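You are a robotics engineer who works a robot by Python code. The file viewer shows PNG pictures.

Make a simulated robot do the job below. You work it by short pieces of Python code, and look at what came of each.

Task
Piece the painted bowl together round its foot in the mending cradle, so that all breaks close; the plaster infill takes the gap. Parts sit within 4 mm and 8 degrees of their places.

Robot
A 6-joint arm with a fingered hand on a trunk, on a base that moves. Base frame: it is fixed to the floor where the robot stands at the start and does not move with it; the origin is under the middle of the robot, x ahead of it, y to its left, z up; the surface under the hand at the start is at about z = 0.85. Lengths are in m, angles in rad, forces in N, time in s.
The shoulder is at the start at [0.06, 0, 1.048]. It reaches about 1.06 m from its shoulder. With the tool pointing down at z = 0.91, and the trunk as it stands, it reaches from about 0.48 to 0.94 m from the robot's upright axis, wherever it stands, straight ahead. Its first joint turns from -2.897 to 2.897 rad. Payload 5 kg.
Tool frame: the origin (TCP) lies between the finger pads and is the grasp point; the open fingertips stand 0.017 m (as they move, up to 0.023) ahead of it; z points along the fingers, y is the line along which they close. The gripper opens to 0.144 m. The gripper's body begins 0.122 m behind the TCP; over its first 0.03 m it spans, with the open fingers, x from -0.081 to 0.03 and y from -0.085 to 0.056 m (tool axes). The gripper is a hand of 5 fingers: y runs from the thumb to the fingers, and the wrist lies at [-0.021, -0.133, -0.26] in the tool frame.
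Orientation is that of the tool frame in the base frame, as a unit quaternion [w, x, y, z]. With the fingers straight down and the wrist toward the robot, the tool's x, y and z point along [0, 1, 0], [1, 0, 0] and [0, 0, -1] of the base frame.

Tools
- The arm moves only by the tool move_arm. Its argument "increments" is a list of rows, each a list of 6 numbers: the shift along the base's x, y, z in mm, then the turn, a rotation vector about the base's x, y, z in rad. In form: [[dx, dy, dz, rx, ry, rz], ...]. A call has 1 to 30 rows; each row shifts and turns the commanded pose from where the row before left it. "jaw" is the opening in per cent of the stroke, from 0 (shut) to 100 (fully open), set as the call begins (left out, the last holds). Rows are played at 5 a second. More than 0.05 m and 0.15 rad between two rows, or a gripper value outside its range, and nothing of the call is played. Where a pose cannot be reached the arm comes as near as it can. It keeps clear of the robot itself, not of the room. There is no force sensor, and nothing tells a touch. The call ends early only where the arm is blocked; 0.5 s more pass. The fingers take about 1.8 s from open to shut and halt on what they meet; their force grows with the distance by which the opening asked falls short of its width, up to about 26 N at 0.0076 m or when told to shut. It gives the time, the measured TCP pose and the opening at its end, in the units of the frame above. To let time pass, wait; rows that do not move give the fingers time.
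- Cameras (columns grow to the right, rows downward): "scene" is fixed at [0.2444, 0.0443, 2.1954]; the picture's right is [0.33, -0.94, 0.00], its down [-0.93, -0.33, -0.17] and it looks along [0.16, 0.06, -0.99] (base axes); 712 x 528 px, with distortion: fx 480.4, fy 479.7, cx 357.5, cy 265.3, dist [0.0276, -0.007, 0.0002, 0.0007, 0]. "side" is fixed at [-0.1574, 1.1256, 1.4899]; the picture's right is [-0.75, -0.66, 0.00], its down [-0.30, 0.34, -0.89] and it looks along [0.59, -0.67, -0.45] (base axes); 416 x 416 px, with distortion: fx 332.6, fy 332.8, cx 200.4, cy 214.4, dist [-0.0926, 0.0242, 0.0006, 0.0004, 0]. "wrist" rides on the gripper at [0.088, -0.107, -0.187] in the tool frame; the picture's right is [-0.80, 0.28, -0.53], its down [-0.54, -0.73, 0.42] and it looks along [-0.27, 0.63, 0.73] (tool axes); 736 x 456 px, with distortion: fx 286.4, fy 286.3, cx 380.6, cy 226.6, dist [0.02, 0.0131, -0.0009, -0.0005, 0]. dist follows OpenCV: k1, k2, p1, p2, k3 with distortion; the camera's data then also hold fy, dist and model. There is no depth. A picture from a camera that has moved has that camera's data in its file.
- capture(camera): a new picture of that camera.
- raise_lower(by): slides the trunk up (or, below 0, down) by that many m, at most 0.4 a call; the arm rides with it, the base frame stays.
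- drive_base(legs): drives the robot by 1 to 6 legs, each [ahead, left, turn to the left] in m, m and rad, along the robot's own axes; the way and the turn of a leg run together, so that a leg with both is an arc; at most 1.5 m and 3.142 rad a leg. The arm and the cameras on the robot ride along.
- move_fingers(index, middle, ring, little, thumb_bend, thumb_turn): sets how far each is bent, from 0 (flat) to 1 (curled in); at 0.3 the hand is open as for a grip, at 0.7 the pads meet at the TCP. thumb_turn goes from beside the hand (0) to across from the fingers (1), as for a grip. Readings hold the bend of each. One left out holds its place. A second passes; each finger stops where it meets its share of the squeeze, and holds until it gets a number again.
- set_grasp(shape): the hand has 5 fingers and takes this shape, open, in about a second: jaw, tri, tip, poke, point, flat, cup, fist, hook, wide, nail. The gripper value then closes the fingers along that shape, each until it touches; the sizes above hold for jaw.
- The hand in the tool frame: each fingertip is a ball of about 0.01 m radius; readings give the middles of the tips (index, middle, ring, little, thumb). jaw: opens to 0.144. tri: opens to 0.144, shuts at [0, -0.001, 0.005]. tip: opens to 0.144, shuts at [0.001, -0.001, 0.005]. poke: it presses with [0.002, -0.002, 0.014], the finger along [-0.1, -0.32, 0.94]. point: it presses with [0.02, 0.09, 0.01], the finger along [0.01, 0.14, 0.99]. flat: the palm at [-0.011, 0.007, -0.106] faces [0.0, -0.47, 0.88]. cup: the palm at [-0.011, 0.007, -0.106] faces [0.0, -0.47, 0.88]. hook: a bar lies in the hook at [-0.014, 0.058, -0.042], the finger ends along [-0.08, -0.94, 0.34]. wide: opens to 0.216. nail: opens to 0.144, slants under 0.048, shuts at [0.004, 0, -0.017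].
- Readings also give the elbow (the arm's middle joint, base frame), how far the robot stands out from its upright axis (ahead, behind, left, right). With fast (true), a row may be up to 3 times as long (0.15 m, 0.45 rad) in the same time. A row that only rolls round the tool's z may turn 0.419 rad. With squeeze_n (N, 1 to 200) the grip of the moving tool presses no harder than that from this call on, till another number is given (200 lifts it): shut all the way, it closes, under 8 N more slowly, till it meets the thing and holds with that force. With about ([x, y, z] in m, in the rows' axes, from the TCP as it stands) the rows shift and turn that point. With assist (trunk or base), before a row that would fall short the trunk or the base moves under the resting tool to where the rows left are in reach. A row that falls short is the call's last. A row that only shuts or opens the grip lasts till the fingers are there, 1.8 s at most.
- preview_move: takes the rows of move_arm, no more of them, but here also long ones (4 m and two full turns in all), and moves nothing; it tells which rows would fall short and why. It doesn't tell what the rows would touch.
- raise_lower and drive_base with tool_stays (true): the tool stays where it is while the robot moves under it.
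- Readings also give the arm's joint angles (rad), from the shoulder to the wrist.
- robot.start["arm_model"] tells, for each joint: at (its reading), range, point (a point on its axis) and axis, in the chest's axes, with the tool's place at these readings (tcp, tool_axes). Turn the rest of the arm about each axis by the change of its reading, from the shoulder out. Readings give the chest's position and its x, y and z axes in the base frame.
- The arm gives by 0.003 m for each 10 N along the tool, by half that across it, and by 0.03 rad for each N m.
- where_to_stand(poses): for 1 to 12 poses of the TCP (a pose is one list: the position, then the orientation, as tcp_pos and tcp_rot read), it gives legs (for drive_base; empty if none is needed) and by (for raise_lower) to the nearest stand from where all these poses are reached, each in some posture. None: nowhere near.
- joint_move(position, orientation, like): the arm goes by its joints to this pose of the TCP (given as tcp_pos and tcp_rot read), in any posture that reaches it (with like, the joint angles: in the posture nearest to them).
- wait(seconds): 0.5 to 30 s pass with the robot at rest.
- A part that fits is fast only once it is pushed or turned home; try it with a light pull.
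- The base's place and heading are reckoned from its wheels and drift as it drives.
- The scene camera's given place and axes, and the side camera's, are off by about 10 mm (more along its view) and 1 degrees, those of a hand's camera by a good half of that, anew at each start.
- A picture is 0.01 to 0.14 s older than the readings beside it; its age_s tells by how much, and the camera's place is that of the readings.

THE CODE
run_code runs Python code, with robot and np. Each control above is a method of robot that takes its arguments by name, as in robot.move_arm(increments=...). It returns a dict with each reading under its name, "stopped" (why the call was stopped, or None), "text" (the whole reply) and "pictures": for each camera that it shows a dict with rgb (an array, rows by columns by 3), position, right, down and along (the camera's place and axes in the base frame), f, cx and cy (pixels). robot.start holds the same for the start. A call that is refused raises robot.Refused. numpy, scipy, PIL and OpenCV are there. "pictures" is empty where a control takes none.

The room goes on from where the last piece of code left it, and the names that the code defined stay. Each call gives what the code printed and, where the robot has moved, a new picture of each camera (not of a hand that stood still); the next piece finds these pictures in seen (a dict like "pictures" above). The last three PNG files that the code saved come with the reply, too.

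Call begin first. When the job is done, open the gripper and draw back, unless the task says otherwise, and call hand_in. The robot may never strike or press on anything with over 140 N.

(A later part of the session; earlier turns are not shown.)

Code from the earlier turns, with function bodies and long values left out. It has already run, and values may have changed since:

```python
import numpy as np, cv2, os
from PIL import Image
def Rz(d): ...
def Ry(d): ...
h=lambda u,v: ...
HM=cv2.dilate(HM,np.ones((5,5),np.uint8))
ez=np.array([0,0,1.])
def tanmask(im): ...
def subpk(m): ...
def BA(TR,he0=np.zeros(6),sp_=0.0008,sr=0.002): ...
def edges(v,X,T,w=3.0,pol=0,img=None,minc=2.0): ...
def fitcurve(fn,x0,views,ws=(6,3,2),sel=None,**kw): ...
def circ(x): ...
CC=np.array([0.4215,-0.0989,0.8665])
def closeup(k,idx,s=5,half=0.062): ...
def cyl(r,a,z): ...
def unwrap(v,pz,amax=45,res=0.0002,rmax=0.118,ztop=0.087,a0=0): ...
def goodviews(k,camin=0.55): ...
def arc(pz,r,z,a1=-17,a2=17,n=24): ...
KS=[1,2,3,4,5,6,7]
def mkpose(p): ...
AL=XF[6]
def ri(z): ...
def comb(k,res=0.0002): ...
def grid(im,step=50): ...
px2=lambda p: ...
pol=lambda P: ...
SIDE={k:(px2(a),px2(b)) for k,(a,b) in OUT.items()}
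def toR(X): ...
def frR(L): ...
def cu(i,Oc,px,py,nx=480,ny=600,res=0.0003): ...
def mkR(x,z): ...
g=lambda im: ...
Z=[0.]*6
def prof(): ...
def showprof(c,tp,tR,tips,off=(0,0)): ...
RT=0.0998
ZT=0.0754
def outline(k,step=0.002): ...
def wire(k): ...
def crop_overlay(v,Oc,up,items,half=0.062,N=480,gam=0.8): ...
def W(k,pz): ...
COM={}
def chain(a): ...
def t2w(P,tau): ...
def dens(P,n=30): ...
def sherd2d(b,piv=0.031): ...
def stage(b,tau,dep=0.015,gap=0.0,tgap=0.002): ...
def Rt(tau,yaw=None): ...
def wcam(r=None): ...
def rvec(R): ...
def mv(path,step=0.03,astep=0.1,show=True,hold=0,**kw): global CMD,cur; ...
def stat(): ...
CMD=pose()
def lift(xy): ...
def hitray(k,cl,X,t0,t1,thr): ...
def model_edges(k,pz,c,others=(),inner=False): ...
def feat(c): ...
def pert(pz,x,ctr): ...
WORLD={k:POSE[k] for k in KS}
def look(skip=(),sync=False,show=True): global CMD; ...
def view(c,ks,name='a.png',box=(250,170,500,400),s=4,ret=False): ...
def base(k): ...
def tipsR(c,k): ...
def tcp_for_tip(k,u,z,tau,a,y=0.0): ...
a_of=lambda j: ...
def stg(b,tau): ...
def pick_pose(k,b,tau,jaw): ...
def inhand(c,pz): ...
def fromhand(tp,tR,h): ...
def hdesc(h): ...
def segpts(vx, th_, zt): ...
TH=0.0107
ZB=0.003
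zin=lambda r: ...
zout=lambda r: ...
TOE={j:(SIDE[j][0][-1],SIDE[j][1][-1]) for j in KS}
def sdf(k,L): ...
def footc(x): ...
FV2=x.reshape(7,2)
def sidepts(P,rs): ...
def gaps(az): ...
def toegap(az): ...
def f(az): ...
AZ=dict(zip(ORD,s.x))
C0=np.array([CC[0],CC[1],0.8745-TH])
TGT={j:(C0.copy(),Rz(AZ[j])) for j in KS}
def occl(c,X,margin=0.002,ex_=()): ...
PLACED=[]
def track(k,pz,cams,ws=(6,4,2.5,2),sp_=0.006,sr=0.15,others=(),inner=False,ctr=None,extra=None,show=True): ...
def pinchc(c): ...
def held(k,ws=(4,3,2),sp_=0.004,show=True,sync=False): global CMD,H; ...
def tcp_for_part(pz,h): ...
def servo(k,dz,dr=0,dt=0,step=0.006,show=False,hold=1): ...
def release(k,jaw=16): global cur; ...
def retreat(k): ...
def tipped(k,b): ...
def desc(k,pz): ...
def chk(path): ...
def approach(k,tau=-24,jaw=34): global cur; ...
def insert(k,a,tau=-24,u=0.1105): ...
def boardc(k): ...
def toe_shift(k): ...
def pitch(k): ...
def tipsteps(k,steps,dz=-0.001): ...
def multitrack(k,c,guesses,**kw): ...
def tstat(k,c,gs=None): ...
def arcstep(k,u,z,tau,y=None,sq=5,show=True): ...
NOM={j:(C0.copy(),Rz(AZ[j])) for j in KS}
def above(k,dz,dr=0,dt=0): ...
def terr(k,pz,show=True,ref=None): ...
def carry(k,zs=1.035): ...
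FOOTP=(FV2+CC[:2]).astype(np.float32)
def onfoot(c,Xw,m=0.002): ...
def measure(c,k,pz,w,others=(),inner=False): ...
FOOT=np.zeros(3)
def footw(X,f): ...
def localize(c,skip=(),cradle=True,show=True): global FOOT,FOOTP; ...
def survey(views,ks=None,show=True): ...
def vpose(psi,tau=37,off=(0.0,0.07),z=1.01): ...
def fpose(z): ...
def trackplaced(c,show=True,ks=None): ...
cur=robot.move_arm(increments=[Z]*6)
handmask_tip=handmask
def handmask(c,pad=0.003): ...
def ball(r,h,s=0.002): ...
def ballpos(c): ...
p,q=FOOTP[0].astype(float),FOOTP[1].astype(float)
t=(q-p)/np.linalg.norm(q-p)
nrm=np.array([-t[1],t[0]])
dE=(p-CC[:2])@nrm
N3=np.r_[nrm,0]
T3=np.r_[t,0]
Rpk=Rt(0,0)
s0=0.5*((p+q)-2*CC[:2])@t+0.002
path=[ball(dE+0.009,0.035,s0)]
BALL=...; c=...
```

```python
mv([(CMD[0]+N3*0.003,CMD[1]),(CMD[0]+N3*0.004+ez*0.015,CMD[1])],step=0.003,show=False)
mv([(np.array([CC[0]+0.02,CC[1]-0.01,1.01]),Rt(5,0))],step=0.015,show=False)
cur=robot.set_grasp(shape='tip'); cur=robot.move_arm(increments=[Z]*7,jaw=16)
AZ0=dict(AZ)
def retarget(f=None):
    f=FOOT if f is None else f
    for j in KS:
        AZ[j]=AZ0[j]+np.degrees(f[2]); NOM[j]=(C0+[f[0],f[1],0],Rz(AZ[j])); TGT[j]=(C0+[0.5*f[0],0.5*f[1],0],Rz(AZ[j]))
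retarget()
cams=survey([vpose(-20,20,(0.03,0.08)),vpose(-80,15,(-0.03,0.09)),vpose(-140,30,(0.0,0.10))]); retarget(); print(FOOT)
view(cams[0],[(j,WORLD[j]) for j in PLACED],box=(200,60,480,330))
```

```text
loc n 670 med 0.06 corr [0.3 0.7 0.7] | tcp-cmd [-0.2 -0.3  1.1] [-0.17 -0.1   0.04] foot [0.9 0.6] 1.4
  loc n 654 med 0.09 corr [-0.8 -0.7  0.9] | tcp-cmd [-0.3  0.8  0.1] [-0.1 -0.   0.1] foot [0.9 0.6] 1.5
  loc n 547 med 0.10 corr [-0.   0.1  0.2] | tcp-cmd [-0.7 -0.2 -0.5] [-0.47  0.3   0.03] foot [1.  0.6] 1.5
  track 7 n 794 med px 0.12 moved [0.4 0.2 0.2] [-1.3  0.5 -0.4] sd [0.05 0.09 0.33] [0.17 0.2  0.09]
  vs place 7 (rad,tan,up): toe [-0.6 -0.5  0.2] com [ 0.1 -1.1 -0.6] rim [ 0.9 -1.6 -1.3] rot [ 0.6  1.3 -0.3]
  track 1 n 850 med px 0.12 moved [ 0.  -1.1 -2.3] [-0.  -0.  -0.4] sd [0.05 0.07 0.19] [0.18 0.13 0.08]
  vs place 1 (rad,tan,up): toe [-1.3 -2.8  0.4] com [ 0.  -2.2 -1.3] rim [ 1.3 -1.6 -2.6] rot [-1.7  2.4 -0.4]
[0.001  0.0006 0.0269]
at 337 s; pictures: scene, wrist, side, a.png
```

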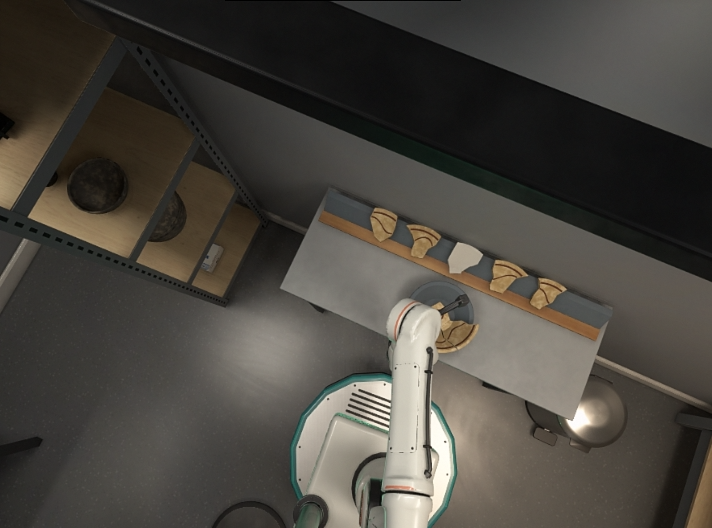

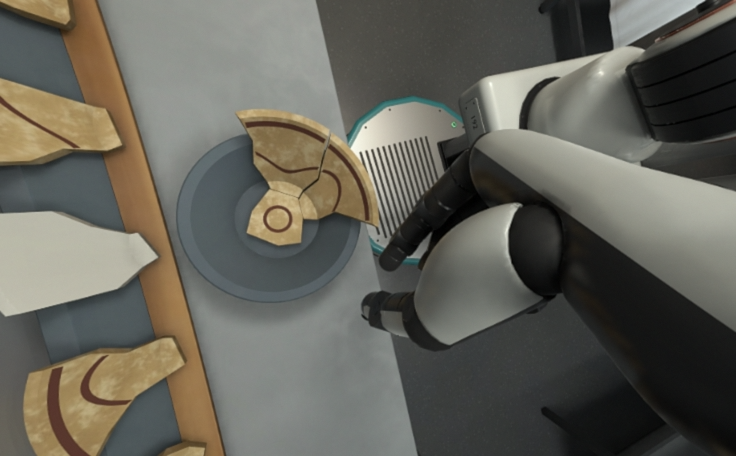

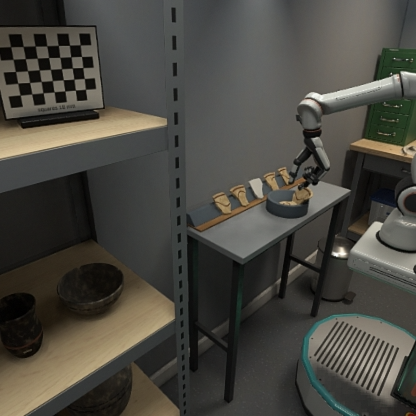

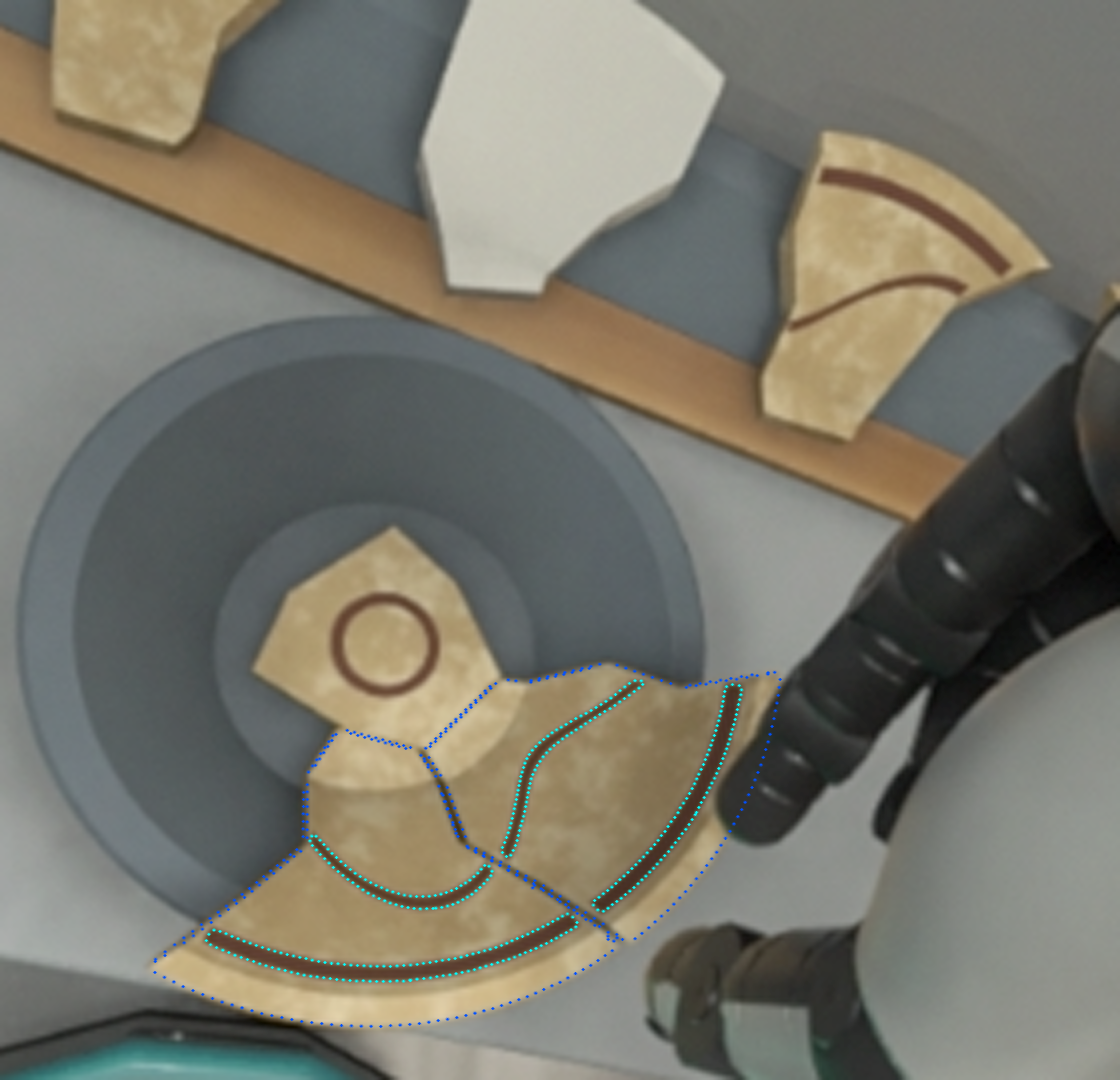

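```python
FT=np.array([0.0006,0.0004,np.radians(0.8)]); retarget(FT)
for j in KS: TGT[j]=(C0+[0.0003,0.0002,0],Rz(AZ[j]))
terr(7,WORLD[7]); terr(1,WORLD[1])
def grip_pose(k,back=0.0,pz=None):
    pz=pz or WORLD[k]; up=np.array([np.cos(AL),0,np.sin(AL)])
    return pz[0]+pz[1]@(np.array([0.0898,0,0.0672])+up*back),pz[1]@Rt(37,0)
k=1
p,R=grip_pose(k,0.035)
path=[(p+ez*0.04,R),(p,R)]
if chk(path):
    mv(path,jaw=16,hold=2); c=look(sync=True)
    mv([grip_pose(k,0.015)],step=0.005,hold=1,show=False); c=look(sync=True)
    mv([grip_pose(k,0.0)],step=0.004,hold=1,show=False); c=look(sync=True); trackplaced(c,ks=[1])
    L=(c['tips'][[0,4]]@c['tR'].T+c['tp']-WORLD[k][0])@WORLD[k][1]; print((L*1000).round(1),sdf(k,L))
    view(c,[(j,WORLD[j]) for j in PLACED])
```

```text
vs place 7 (rad,tan,up): toe [-1.  -0.1  0.2] com [-0.3 -0.2 -0.6] rim [ 0.5 -0.5 -1.3] rot [0.6 1.3 0.2]
  vs place 1 (rad,tan,up): toe [-1.7 -2.8  0.4] com [-0.3 -1.8 -1.3] rim [ 1.  -0.8 -2.6] rot [-1.7  2.4  0.1]
t 339 err mm [ 1.6 -0.3  0.6] deg [ 0.2 -0.6  0.4] w 0.0199 q [0.038, -0.394, 0.0, 2.428, -0.298, 1.251, 2.539]
  loc n 338 med 0.06 corr [ 0.2  0.2 -0.3] | tcp-cmd [1.4 0.6 0.1] [ 0.23 -0.73  0.33] foot [0.8 0.6] 1.5
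  loc n 327 med 0.05 corr [-0.4 -0.1  1.2] | tcp-cmd [-0.5  0.4 -0.6] [-0.22  0.36 -0.19] foot [0.8 0.5] 1.6
  loc n 322 med 0.06 corr [-0.1 -1.1  0.8] | tcp-cmd [0.4 0.  1.1] [-0.15 -0.15 -0.24] foot [0.8 0.5] 1.5
  vs place 1 (rad,tan,up): toe [-0.5 -1.5  3.8] com [ 0.7 -0.8  2.3] rim [ 1.9 -0.   1.1] rot [-1.7  2.2 -0.3]
[[102.4   0.1  47.1]
 [ 66.9  -1.   75. ]] [0.0183 0.0207]
at 342 s; pictures: scene, wrist, side, a.png
```

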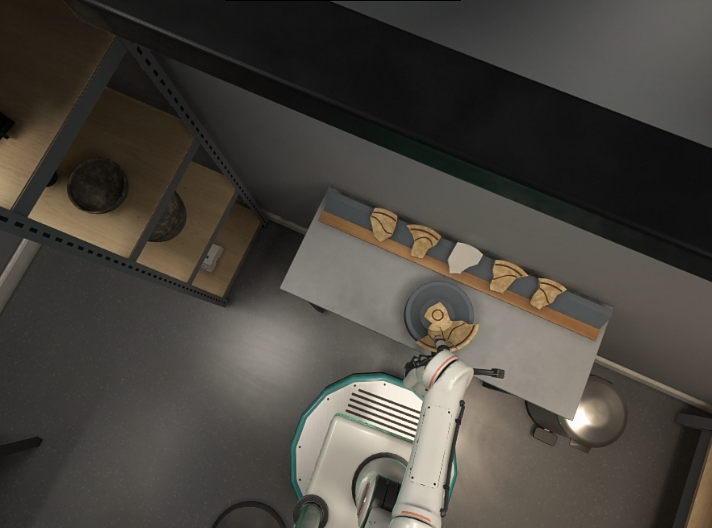

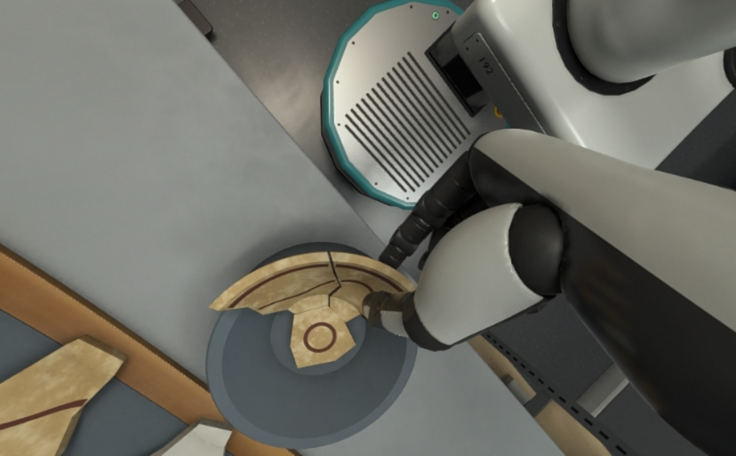

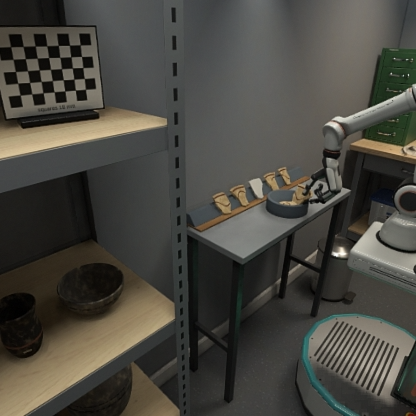

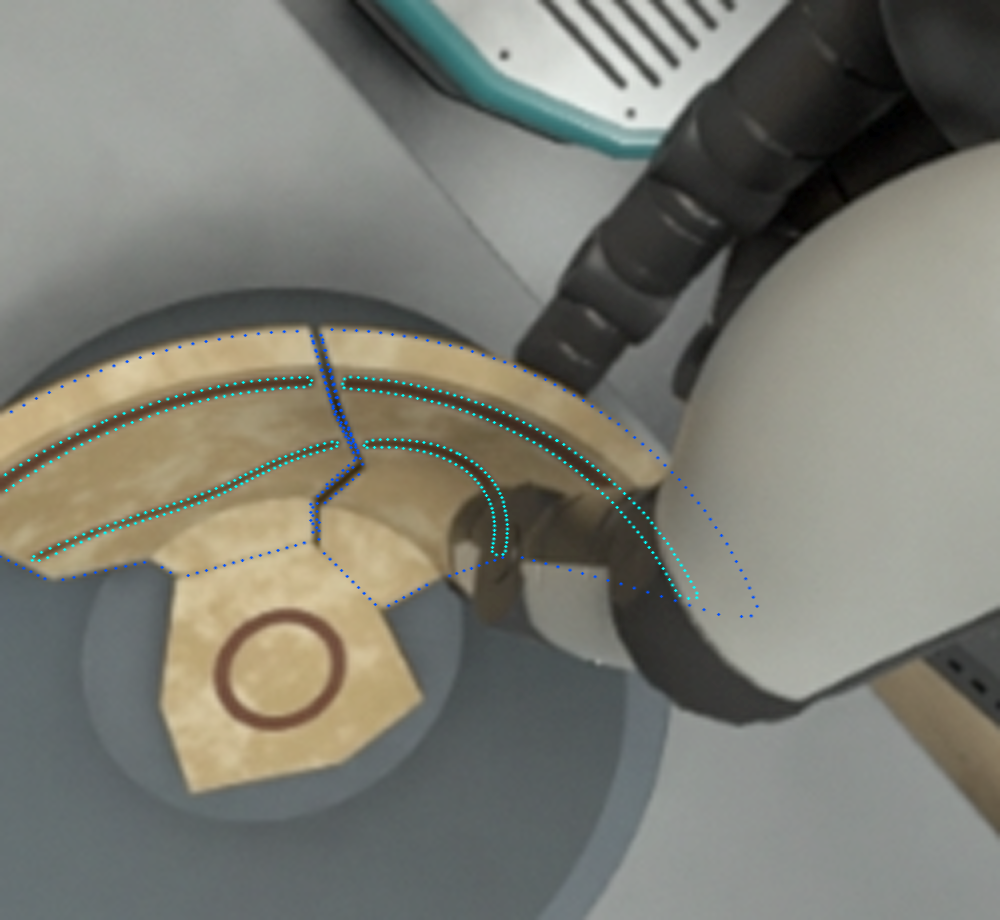

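```python
def bottompts(k):
    o=outline(k); r=np.hypot(*o.T); o=o[r<0.046]; a=np.linspace(np.arctan2(*SIDE[k][1][3][::-1]),np.arctan2(*SIDE[k][0][3][::-1]),7)
    return np.c_[np.vstack([o,np.c_[0.046*np.cos(a),0.046*np.sin(a)]]),np.full(len(o)+7,ZB)]
BOT={j:bottompts(j) for j in KS}
def lowz(k,q): return (BOT[k]@q[1].T+q[0])[:,2].min()-(C0[2]+ZB)
def floorc(k): return lambda q:np.array([(lowz(k,q)+0.0003)/0.0006])
print('7 low',lowz(7,WORLD[7]))
def trackplaced(c,show=True,ks=None):
    for j in (ks or PLACED):
        WORLD[j]=track(j,WORLD[j],[c],ws=(4,3,2),sp_=0.002,others=[(i,WORLD[i]) for i in PLACED if i!=j],show=False,extra=floorc(j))
        if show: terr(j,WORLD[j])
trackplaced(c,ks=[1]); trackplaced(c,ks=[1])
def tipsin(k,c):
    L=(c['tips'][[0,4]]@c['tR'].T+c['tp']-WORLD[k][0])@WORLD[k][1]; m=L.mean(0); print('  tips in part',(L*1000).round(1).tolist(),'sdf',(sdf(k,L)*1000).round(1),'mid depth',round((np.hypot(m[0],m[1])-ri(m[2]))*np.sin(AL)*1000,2))
tipsin(1,c)
cur=robot.move_arm(increments=[Z]*9,jaw=0,squeeze_n=4); c=look(); trackplaced(c); tipsin(1,c); print(c['tips'][[0,4]])
H=inhand(c,WORLD[1]); hdesc(H)
```

```text
7 low -0.00018661970165445574
  vs place 1 (rad,tan,up): toe [-1.7 -3.1  0.9] com [-0.3 -1.9 -0.9] rim [ 1.1 -0.8 -2.3] rot [-2.   2.5  0. ]
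  vs place 1 (rad,tan,up): toe [-1.7 -3.1  0.9] com [-0.3 -1.9 -0.9] rim [ 1.1 -0.9 -2.3] rot [-2.   2.5  0. ]
  tips in part [[102.9, 0.8, 50.6], [67.1, -0.2, 78.2]] sdf [16.5 22.5] mid depth 0.14
  loc n 327 med 0.06 corr [-0.1 -1.1  0.9] | tcp-cmd [-0.2 -0.  -0. ] [-0.01  0.03  0.02] foot [2. 1.] 1.9
  vs place 7 (rad,tan,up): toe [-1.9 -0.3  0.4] com [-0.7 -0.  -1.2] rim [ 0.8  0.2 -2.6] rot [0.1 2.5 0.5]
  vs place 1 (rad,tan,up): toe [-1.8 -1.7  0.2] com [-1.2 -1.4 -0.7] rim [-0.6 -1.3 -1.3] rot [0.5 1.1 0.8]
  tips in part [[96.8, 2.1, 56.0], [78.1, 0.5, 72.3]] sdf [ 8.4 10.1] mid depth 2.24
[[ 0.0022  0.0114  0.0051]
 [-0.0002 -0.0133  0.004 ]]
  in hand: TCP in part [91.   0.4 67.2] rot vs nominal (tool axes) [-1.4  1.1 -1.9]
at 344 s; pictures: scene, wrist, side
```

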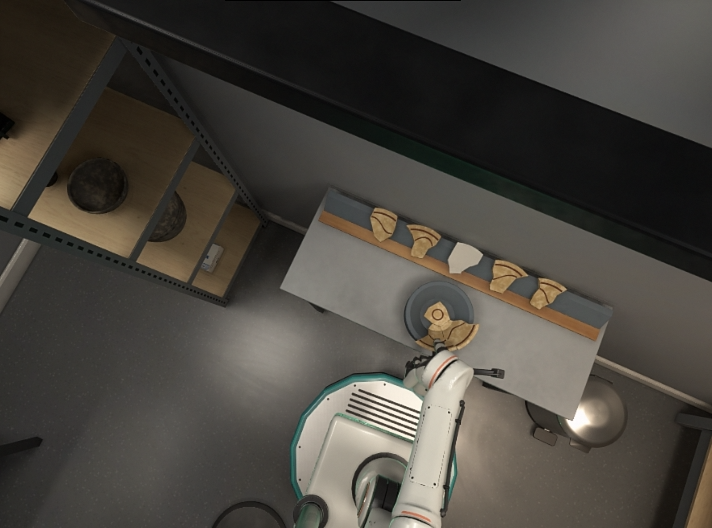

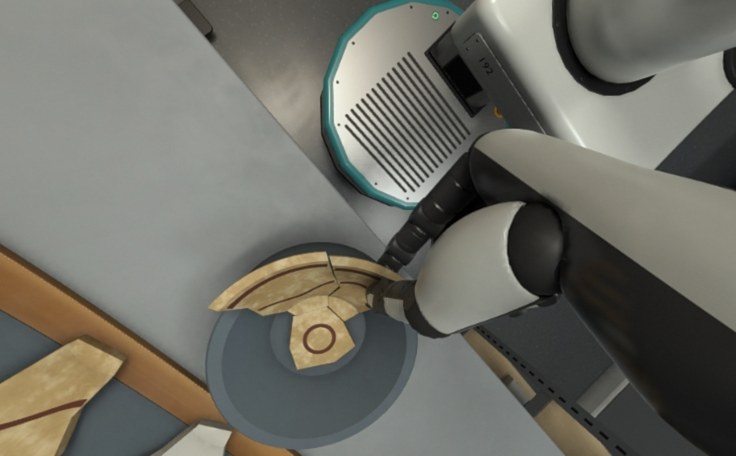

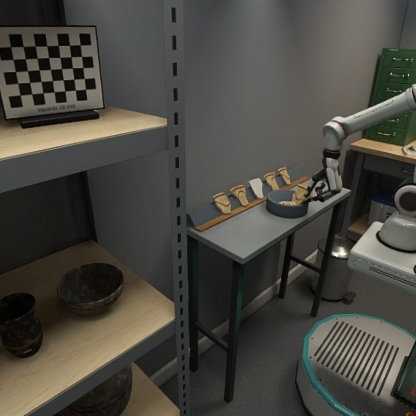

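```python
MID=0.0023
def pinchc(c):
    m=c['tips'][[0,4]].mean(0)@c['tR'].T+c['tp']
    def f(q):
        L=(m-q[0])@q[1]; return np.array([((np.hypot(L[0],L[1])-ri(L[2]))*np.sin(AL)-MID)/0.0008])
    return f
def servo(k,dz,dr=0,dt=0,tilt=0,step=0.006,show=False,hold=1,**kw):
    pv=np.array([0.046,0,ZB]); Rl=Ry(tilt); p0,Ra=above(k,dz,dr,dt); pz=(p0+Ra@(pv-Rl@pv),Ra@Rl)
    mv([tcp_for_part(pz,H)],step=step,astep=0.03,show=False,hold=hold,**kw); c=held(k,sync=True,show=show); terr(k,WORLD[k])
    if not show: print('     low %.1f'%(lowz(k,WORLD[k])*1000),'foot',(FOOT[:2]*1000).round(1),np.degrees(FOOT[2]).round(1),end=' '); hdesc(H)
    return c
PLACED.remove(1)
cur=robot.move_arm(increments=[Z]*4,jaw=0,squeeze_n=7); c=held(1,sync=True); terr(1,WORLD[1])
c=servo(1,0.003,0,-0.0005,step=0.0015); c=servo(1,0.003,0,0,step=0.0015); trackplaced(c)
view(c,[(j,WORLD[j]) for j in (1,7)])
```

```text
loc n 328 med 0.06 corr [-0.  -1.   0.9] | tcp-cmd [-0.3 -0.2  0.1] [-0.02  0.05  0.02] foot [2. 1.] 1.9
  track 1 n 97 med px 0.10 moved [0.3 0.2 0.4] [ 0.5 -1.1  0.2] sd [0.19 0.32 0.57] [0.36 0.38 0.34]
  in hand: TCP in part [90.9  0.3 67.1] rot vs nominal (tool axes) [-0.2  0.7 -1.9]
  vs place 1 (rad,tan,up): toe [-2.6 -1.9  1.5] com [-1.3 -1.4 -0.1] rim [-0.1 -1.  -1.3] rot [0.3 2.3 0.9]
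  vs place 1 (rad,tan,up): toe [-1.8 -0.9  3.2] com [-1.4 -0.6  2.6] rim [-0.9 -0.4  2.2] rot [-0.   0.8  0.4]
     low 2.9 foot [2.1 1. ] 1.8   in hand: TCP in part [90.9  0.3 67.3] rot vs nominal (tool axes) [ 0.5  0.9 -2.2]
  vs place 1 (rad,tan,up): toe [ 0.6 -0.5  2.8] com [ 0.4 -0.2  3.1] rim [0.2 0.1 3.2] rot [-0.3 -0.4  0.1]
     low 2.8 foot [2. 1.] 1.8   in hand: TCP in part [91.   0.3 67.3] rot vs nominal (tool axes) [ 0.4  0.3 -2.1]
  vs place 7 (rad,tan,up): toe [-2.   0.2  0.3] com [-0.8  0.4 -1.2] rim [ 0.7  0.5 -2.7] rot [0.3 2.5 0.5]
at 346 s; pictures: scene, wrist, side, a.png
```

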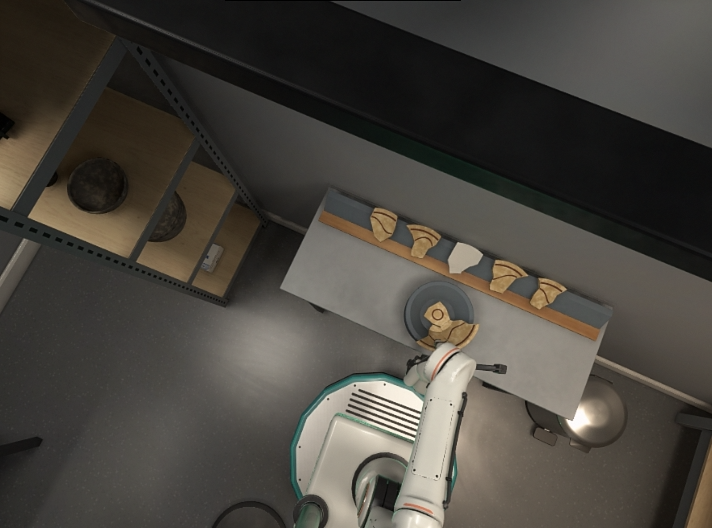

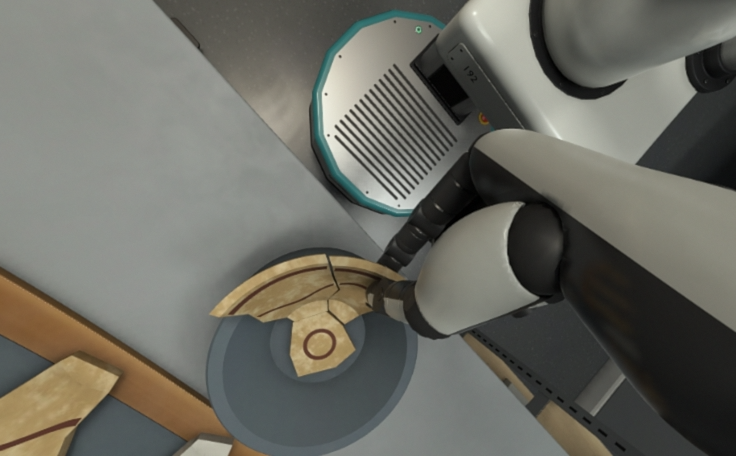

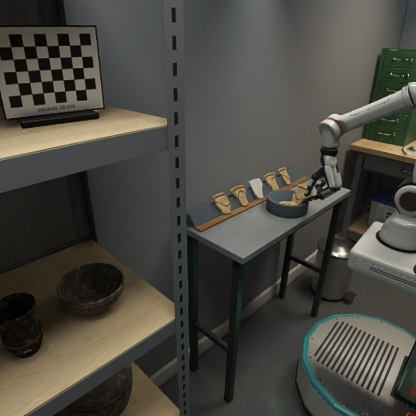

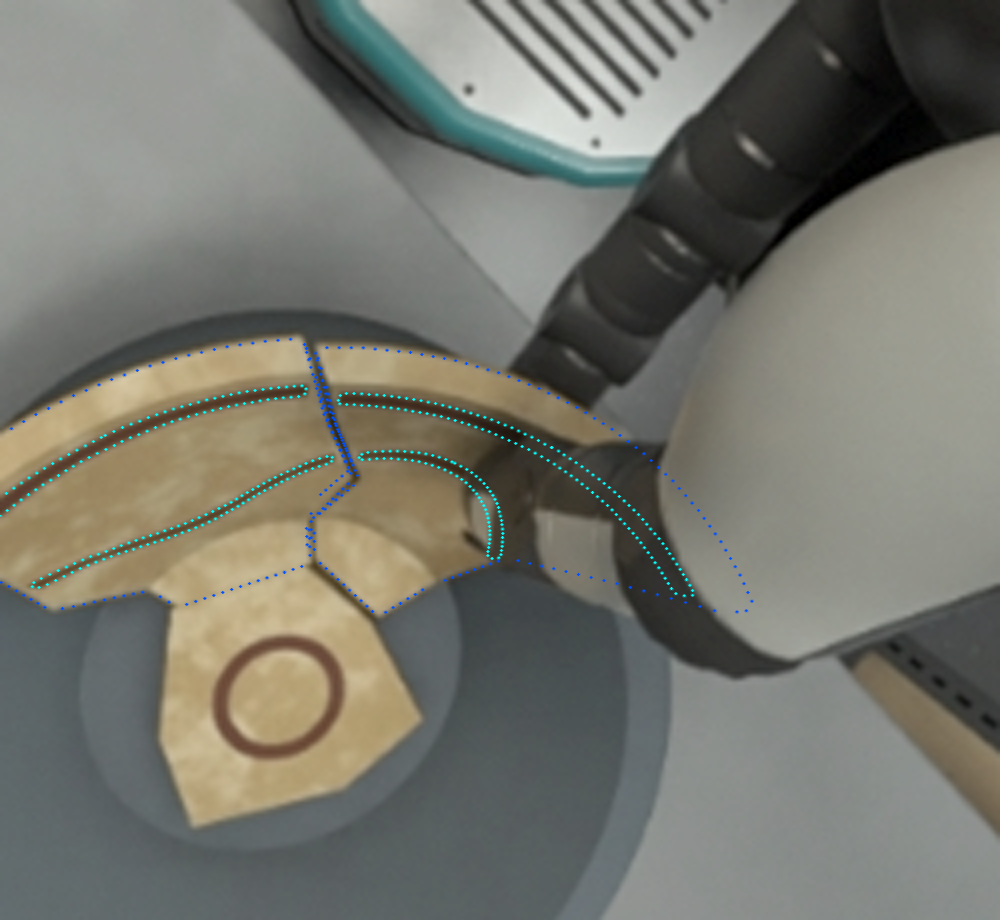

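```python
c=servo(1,0.0012,-0.0002,0.0004,step=0.001); c=servo(1,-0.0002,-0.0002,0.0004,step=0.0008)
cur=robot.move_arm(increments=[Z]*5,jaw=0,squeeze_n=2); c=held(1,show=False); terr(1,WORLD[1]); print(c['tips'][[0,4]].tolist(),FOOT)
PLACED.append(1)
cur=robot.move_arm(increments=[Z]*6,jaw=9); c=look(); trackplaced(c); tipsin(1,c)
cur=robot.wait(seconds=2); c=look(); trackplaced(c); tipsin(1,c)
view(c,[(j,WORLD[j]) for j in (1,7)])
```

```text
vs place 1 (rad,tan,up): toe [ 0.1 -0.8  0.8] com [0.2 0.3 0.7] rim [0.3 1.2 0.6] rot [-0.8  0.2  0.8]
     low 0.5 foot [2. 1.] 1.6   in hand: TCP in part [90.9  0.2 67.3] rot vs nominal (tool axes) [ 0.4 -0.7 -2.2]
  vs place 1 (rad,tan,up): toe [-1.1 -0.8 -0.3] com [-0.9  0.1 -0.4] rim [-0.8  0.8 -0.6] rot [-0.7  0.2  0.7]
     low -0.5 foot [2. 1.] 1.9   in hand: TCP in part [91.   0.2 67.4] rot vs nominal (tool axes) [ 0.5 -1.6 -2.3]
  vs place 1 (rad,tan,up): toe [-1.  -0.4  0.1] com [-1.   0.4  0.2] rim [-1.1  1.1  0.2] rot [-0.5 -0.1  0.7]
[[0.0016, 0.0119, 0.006], [-0.0001, -0.0148, 0.0036]] [0.002  0.001  0.0337]
  loc n 317 med 0.06 corr [0.1 0.8 0.3] | tcp-cmd [ 0.  -0.3  0.3] [ 0.01 -0.05 -0.02] foot [2. 1.] 1.9
  vs place 7 (rad,tan,up): toe [-2.  -0.   0.4] com [-0.8  0.4 -1.2] rim [ 0.8  0.8 -2.7] rot [0.1 2.5 0.8]
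  vs place 1 (rad,tan,up): toe [-1.7 -1.1  0.6] com [-0.5  1.7 -0.9] rim [ 0.6  3.8 -2.1] rot [-1.4  2.1  2.7]
  tips in part [[99.9, -1.5, 55.9], [72.0, 0.3, 75.6]] sdf [10.9 17. ] mid depth 0.06
  loc n 317 med 0.06 corr [0.  0.9 0.2] | tcp-cmd [ 0.  -0.2  0.2] [ 0.02 -0.06 -0.03] foot [2. 1.] 1.9
  vs place 7 (rad,tan,up): toe [-2.  -0.2  0.4] com [-0.8  0.4 -1.2] rim [ 0.7  1.  -2.7] rot [-0.1  2.6  0.9]
  vs place 1 (rad,tan,up): toe [-1.8 -1.1  0.6] com [-0.5  1.7 -1. ] rim [ 0.6  3.9 -2.2] rot [-1.4  2.2  2.7]
  tips in part [[99.9, -1.6, 55.9], [72.0, 0.2, 75.6]] sdf [10.9 17. ] mid depth 0.05
at 354 s; pictures: scene, wrist, side, a.png
```

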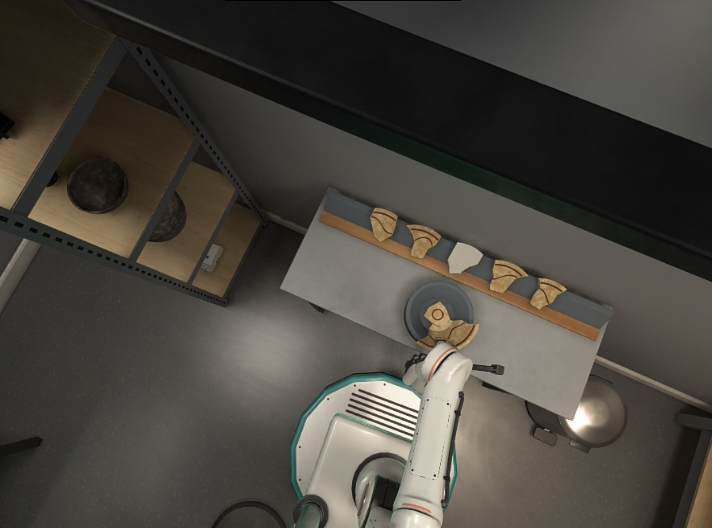

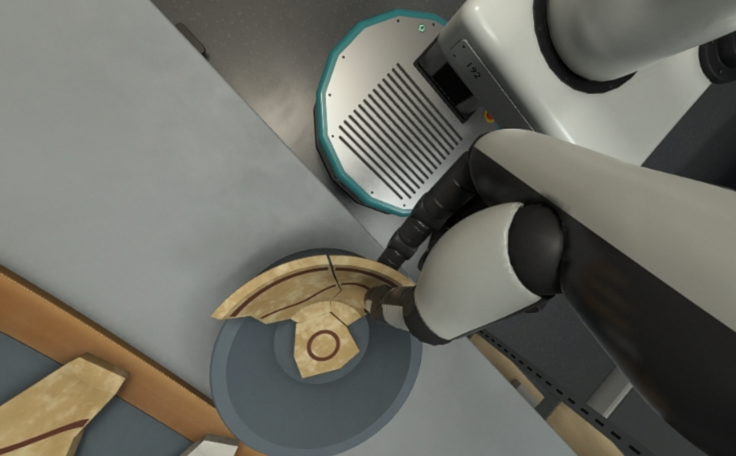

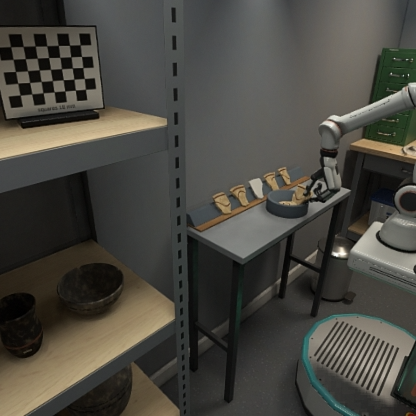

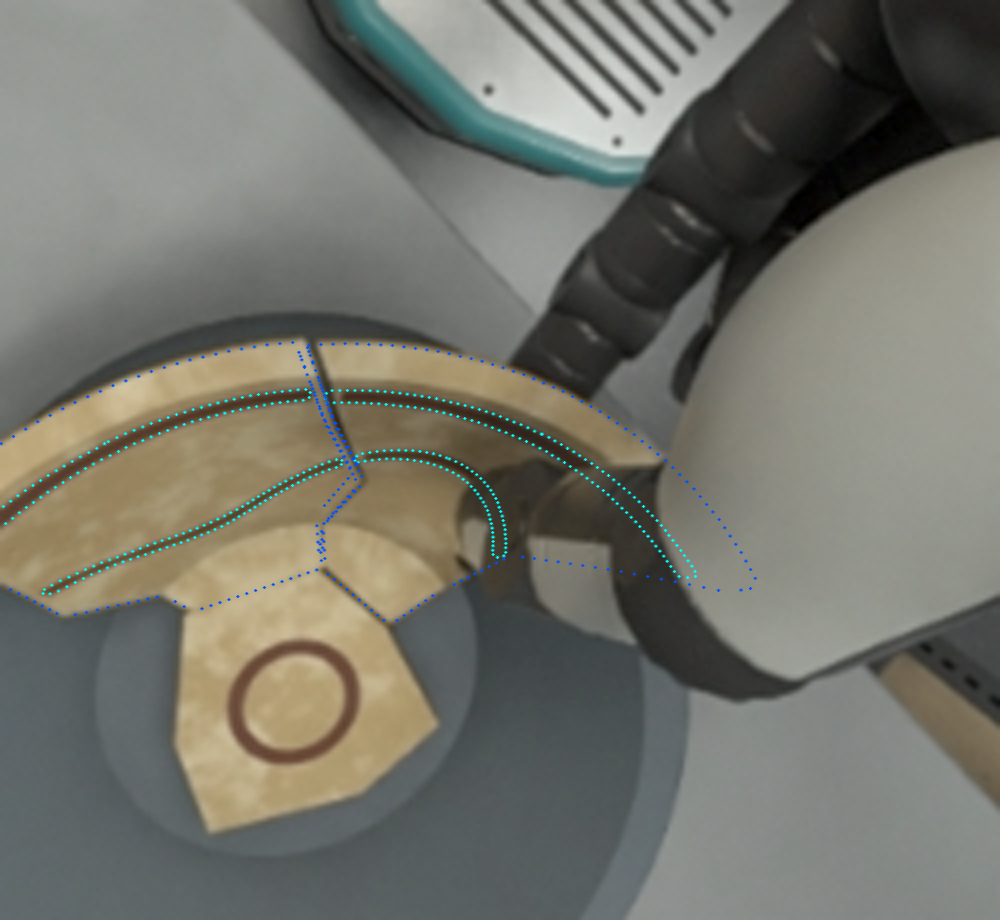

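```python
def retreat(k):
    up=TGT[k][1]@np.array([np.cos(AL),0,np.sin(AL)]); nin=TGT[k][1]@np.array([np.sin(AL),0,-np.cos(AL)])
    mv([(CMD[0]+nin*0.0015,CMD[1])],step=0.002,jaw=16,hold=4,show=False)
    mv([(CMD[0]+up*0.028,CMD[1]),(CMD[0]+up*0.033+ez*0.035,CMD[1])],step=0.007,hold=1,show=False)
def survey(views,ks=None,show=False,init=None):
    cams=[]
    for p,R in views:
        mv([(p,R)],hold=2,show=False); c=look(sync=True,show=show); cams.append(c)
    print('foot',(FOOT[:2]*1000).round(1),np.degrees(FOOT[2]).round(1))
    for j in (ks or PLACED):
        WORLD[j]=track(j,WORLD[j] if init is None or j not in init else TGT[j],cams,ws=(4,3,2,1.5),sp_=0.003,others=[(i,WORLD[i]) for i in PLACED if i!=j],show=show); terr(j,WORLD[j])
    return cams
retreat(1)
cams=survey([vpose(-140,30,(0.0,0.10)),vpose(-80,15,(-0.03,0.09)),vpose(-20,20,(0.03,0.08))],init=[1])
view(cams[-1],[],box=(200,120,440,340),s=5)
```

```text
foot [2.1 1.1] 1.9
  vs place 7 (rad,tan,up): toe [-2.1  0.2  0.4] com [-0.8  0.6 -1.3] rim [ 0.7  0.8 -2.8] rot [0.4 2.6 0.9]
  vs place 1 (rad,tan,up): toe [-1.2 -0.7 -0.2] com [-0.2 -0.1 -1.5] rim [ 0.7  0.3 -2.4] rot [-0.4  1.7  0.4]
at 365 s; pictures: scene, wrist, side, a.png
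```

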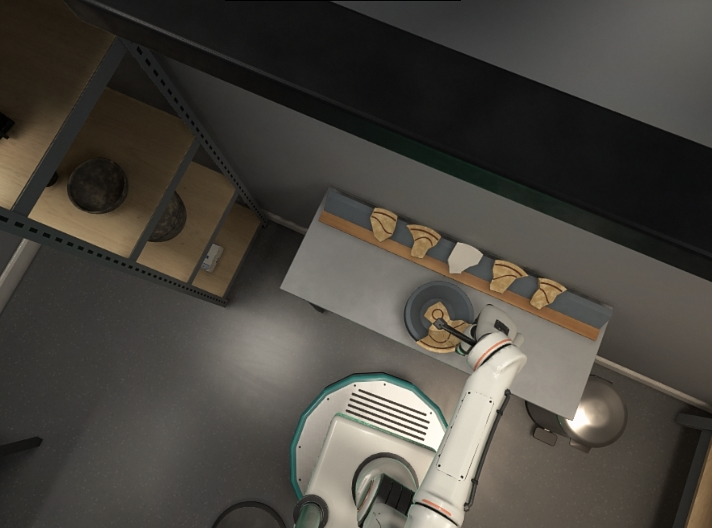

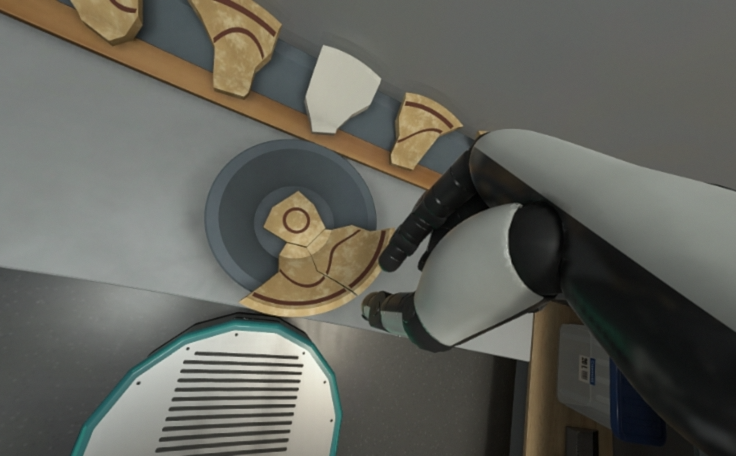

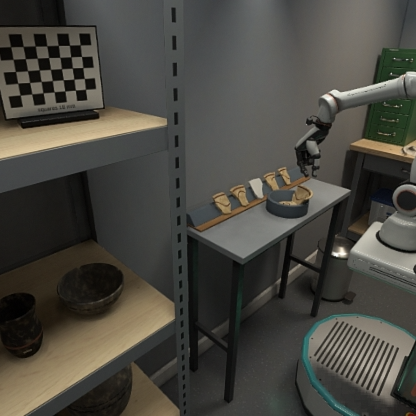

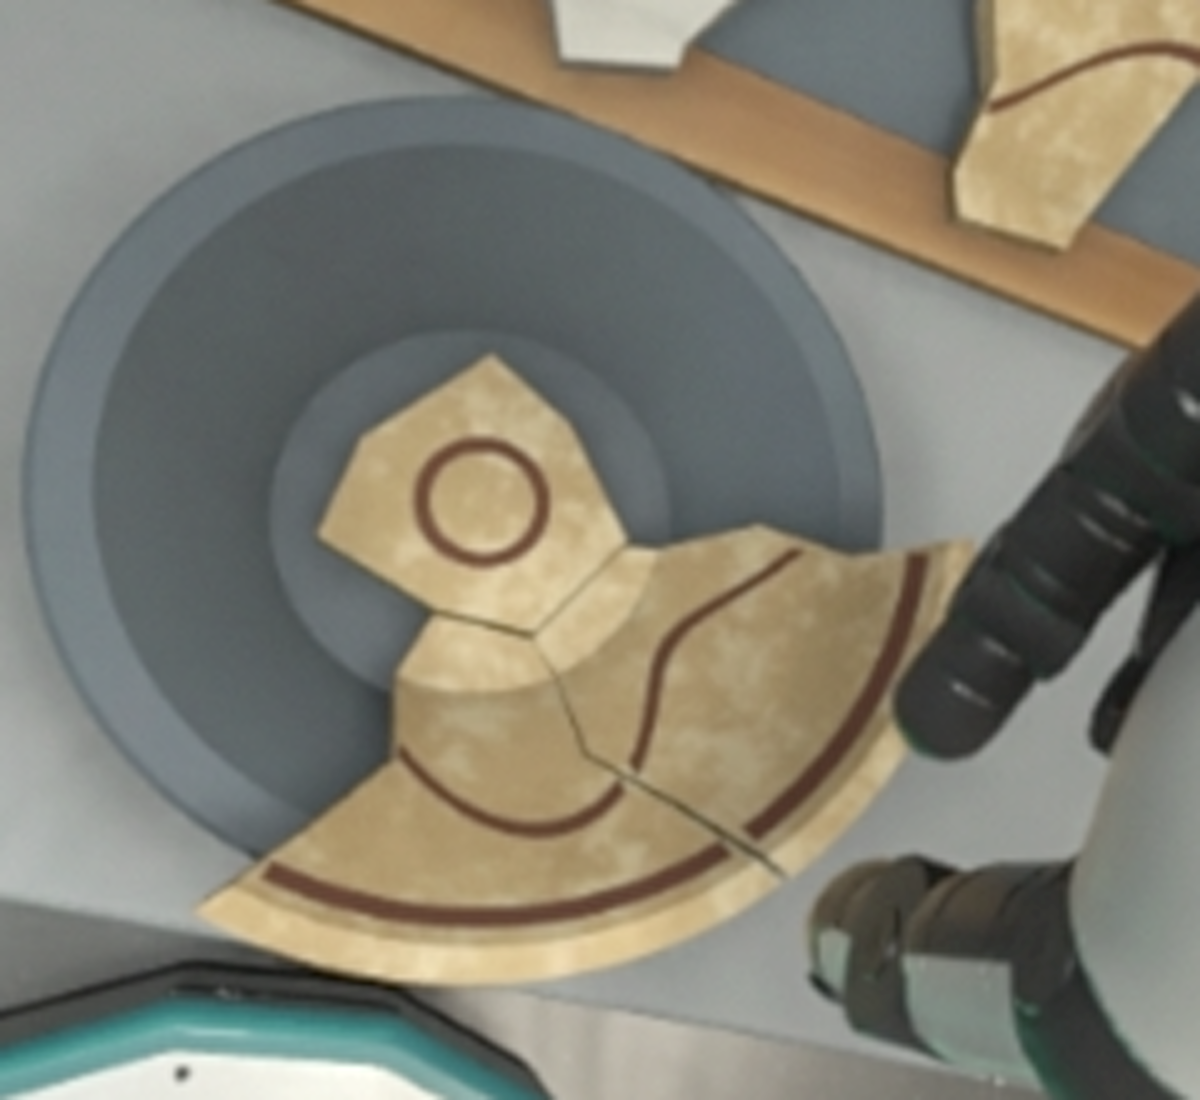

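```python
import inspect
c=look(sync=True)
Image.fromarray(cv2.resize(c['rgb'],None,fx=2,fy=2,interpolation=cv2.INTER_CUBIC)).save('a.png')
s=robot.capture(camera='scene')['pictures']['scene']['rgb']
Image.fromarray(cv2.resize(s[120:330,250:530],None,fx=4,fy=4,interpolation=cv2.INTER_CUBIC)).save('b.png')
print(FOOT, PLACED, {k:(base(k)).round(3).tolist() for k in KS})
print(RT,ZT,ZB,TH,AL,C0)
```

```text
loc n 674 med 0.06 corr [0.1 1.1 0.8] | tcp-cmd [0. 0. 0.] [-0.    0.01 -0.  ] foot [2.1 1.1] 1.9
[0.0021 0.0011 0.0329] [7, 1] {1: [0.546, 0.247, 0.856], 2: [0.537, 0.129, 0.856], 3: [0.528, 0.012, 0.856], 4: [0.52, -0.106, 0.856], 5: [0.511, -0.224, 0.856], 6: [0.502, -0.342, 0.856], 7: [0.493, -0.459, 0.856]}
0.0998 0.0754 0.003 0.0107 0.9187358018615766 [ 0.4215 -0.0989  0.8638]
at 365 s; pictures: a.png, b.png
```

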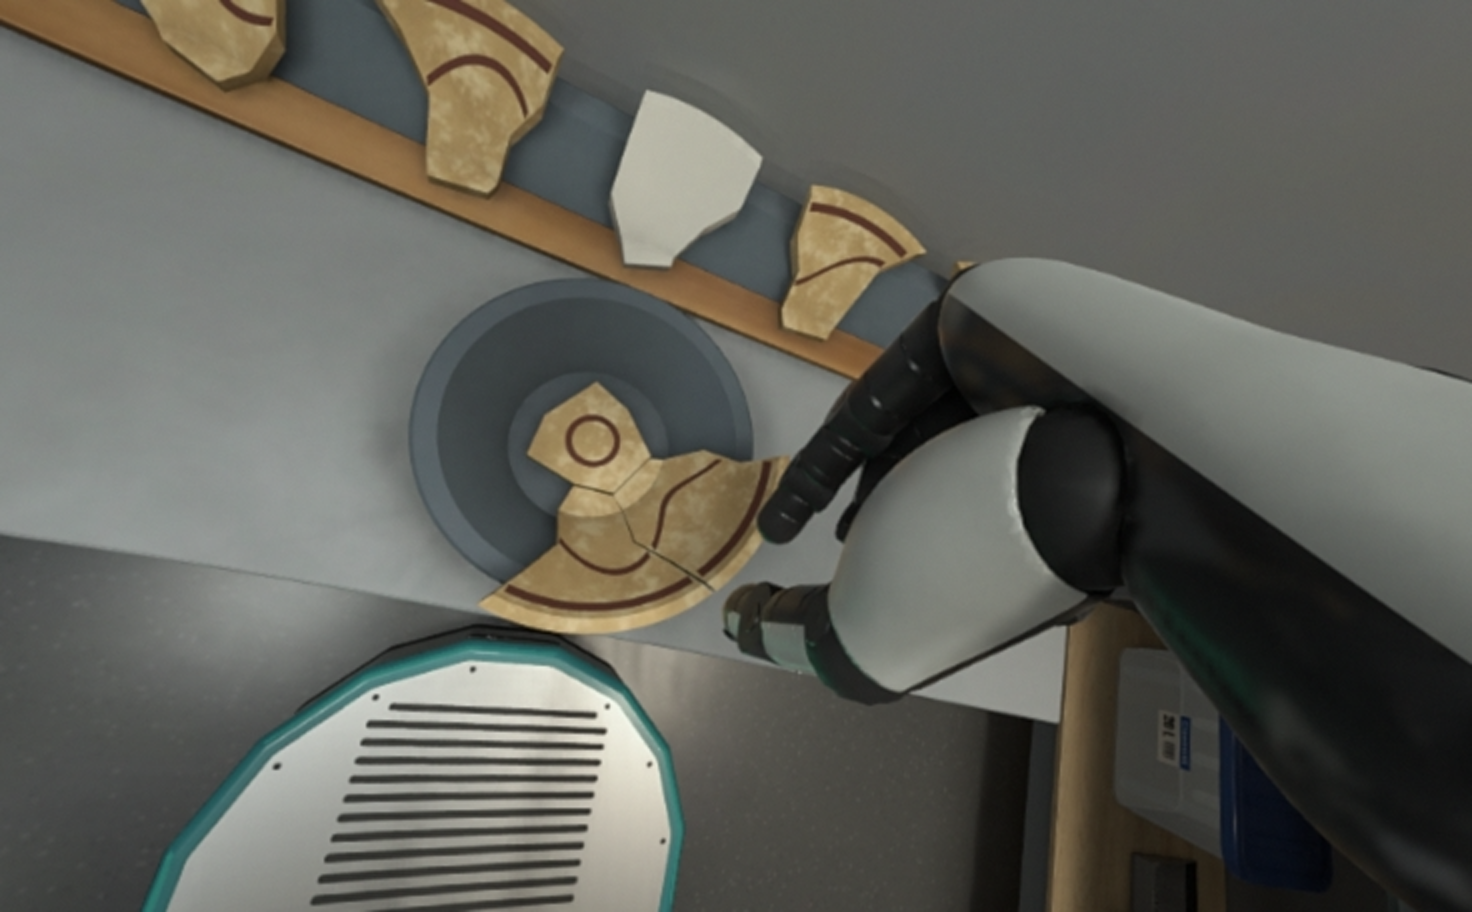

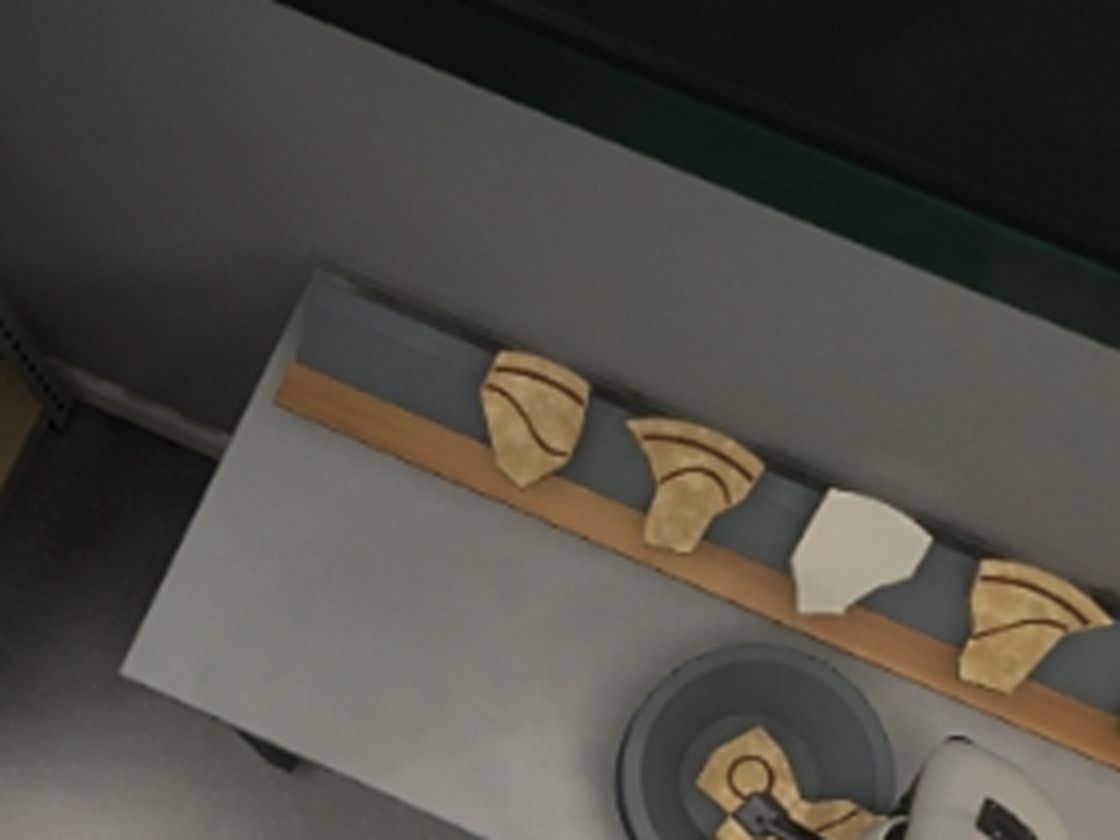

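```python
import types
fs=[n for n,v in globals().items() if isinstance(v,types.FunctionType)]
print(fs)
print((FV2*1000).round(1))
print({k:(np.array(TOE[k])*1000).round(1).tolist() for k in KS})
print({k:(COM[k]*1000).round(1).tolist() for k in KS})
```

```text
['save', 'least_squares', 'Kof', 'Rof', 'ray', 'proj', 'onz', 'tri', 'c_', 'q2R', 'R2q', 'rv', 'Rz', 'Ry', 'Rx', 'pose', 'rows_to', 'go', 'prev', 'snap', 'fk', 'ik', 'h', 'setcam', 'rect', 'tanmask', 'subpk', 'g', 'BA', 'edges', 'fitcurve', 'circ', 'closeup', 'ri', 'cyl', 'f', 'unwrap', 'goodviews', 'arc', 'approx_derivative', 'mkpose', 'pol', 'comb', 'grid', 'px2', 'toR', 'frR', 'cu', 'mkR', 'prof', 'showprof', 'zin', 'zout', 'outline', 'wire', 'crop_overlay', 'W', 'chain', 't2w', 'dens', 'sherd2d', 'cdist', 'brentq', 'stage', 'Rt', 'wcam', 'rvec', 'mv', 'stat', 'splprep', 'splev', 'lift', 'sdf', 'hitray', 'model_edges', 'handmask', 'feat', 'measure', 'pert', 'track', 'localize', 'look', 'view', 'base', 'tipsR', 'tcp_for_tip', 'a_of', 'stg', 'tipped', 'pick_pose', 'desc', 'inhand', 'fromhand', 'hdesc', 'held', 'segpts', 'footc', 'sidepts', 'gaps', 'toegap', 'occl', 'pinchc', 'tcp_for_part', 'terr', 'above', 'servo', 'release', 'retreat', 'chk', 'approach', 'insert', 'boardc', 'tipsteps', 'toe_shift', 'pitch', 'multitrack', 'tstat', 'arcstep', 'carry', 'onfoot', 'footw', 'survey', 'vpose', 'fpose', 'trackplaced', 'handmask_tip', 'ball', 'ballpos', 'retarget', 'grip_pose', 'bottompts', 'lowz', 'floorc', 'tipsin']
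[[ 36.2   4.3]
 [ 23.3 -16.7]
 [ -2.7 -35.5]
 [-28.8 -17.2]
 [-27.2   5.6]
 [-15.1  34.4]
 [  9.7  29.1]]
{1: [[32.2, 12.1], [26.3, -10.0]], 2: [[35.5, 11.0], [26.7, -12.0]], 3: [[26.3, 12.7], [31.1, -18.4]], 4: [[24.2, 14.2], [35.1, -14.5]], 5: [[27.1, 15.6], [30.9, -20.5]], 6: [[34.4, 16.6], [30.1, -8.1]], 7: [[33.4, 13.4], [28.7, -18.2]]}
{1: [70.2, -1.1, 44.0], 2: [67.7, -0.5, 40.4], 3: [68.9, 0.1, 42.3], 4: [67.6, -0.5, 40.6], 5: [68.0, -0.7, 40.9], 6: [68.7, 0.3, 40.5], 7: [67.5, -0.4, 40.4]}
at 365 s; pictures: none, as the robot has not moved
```

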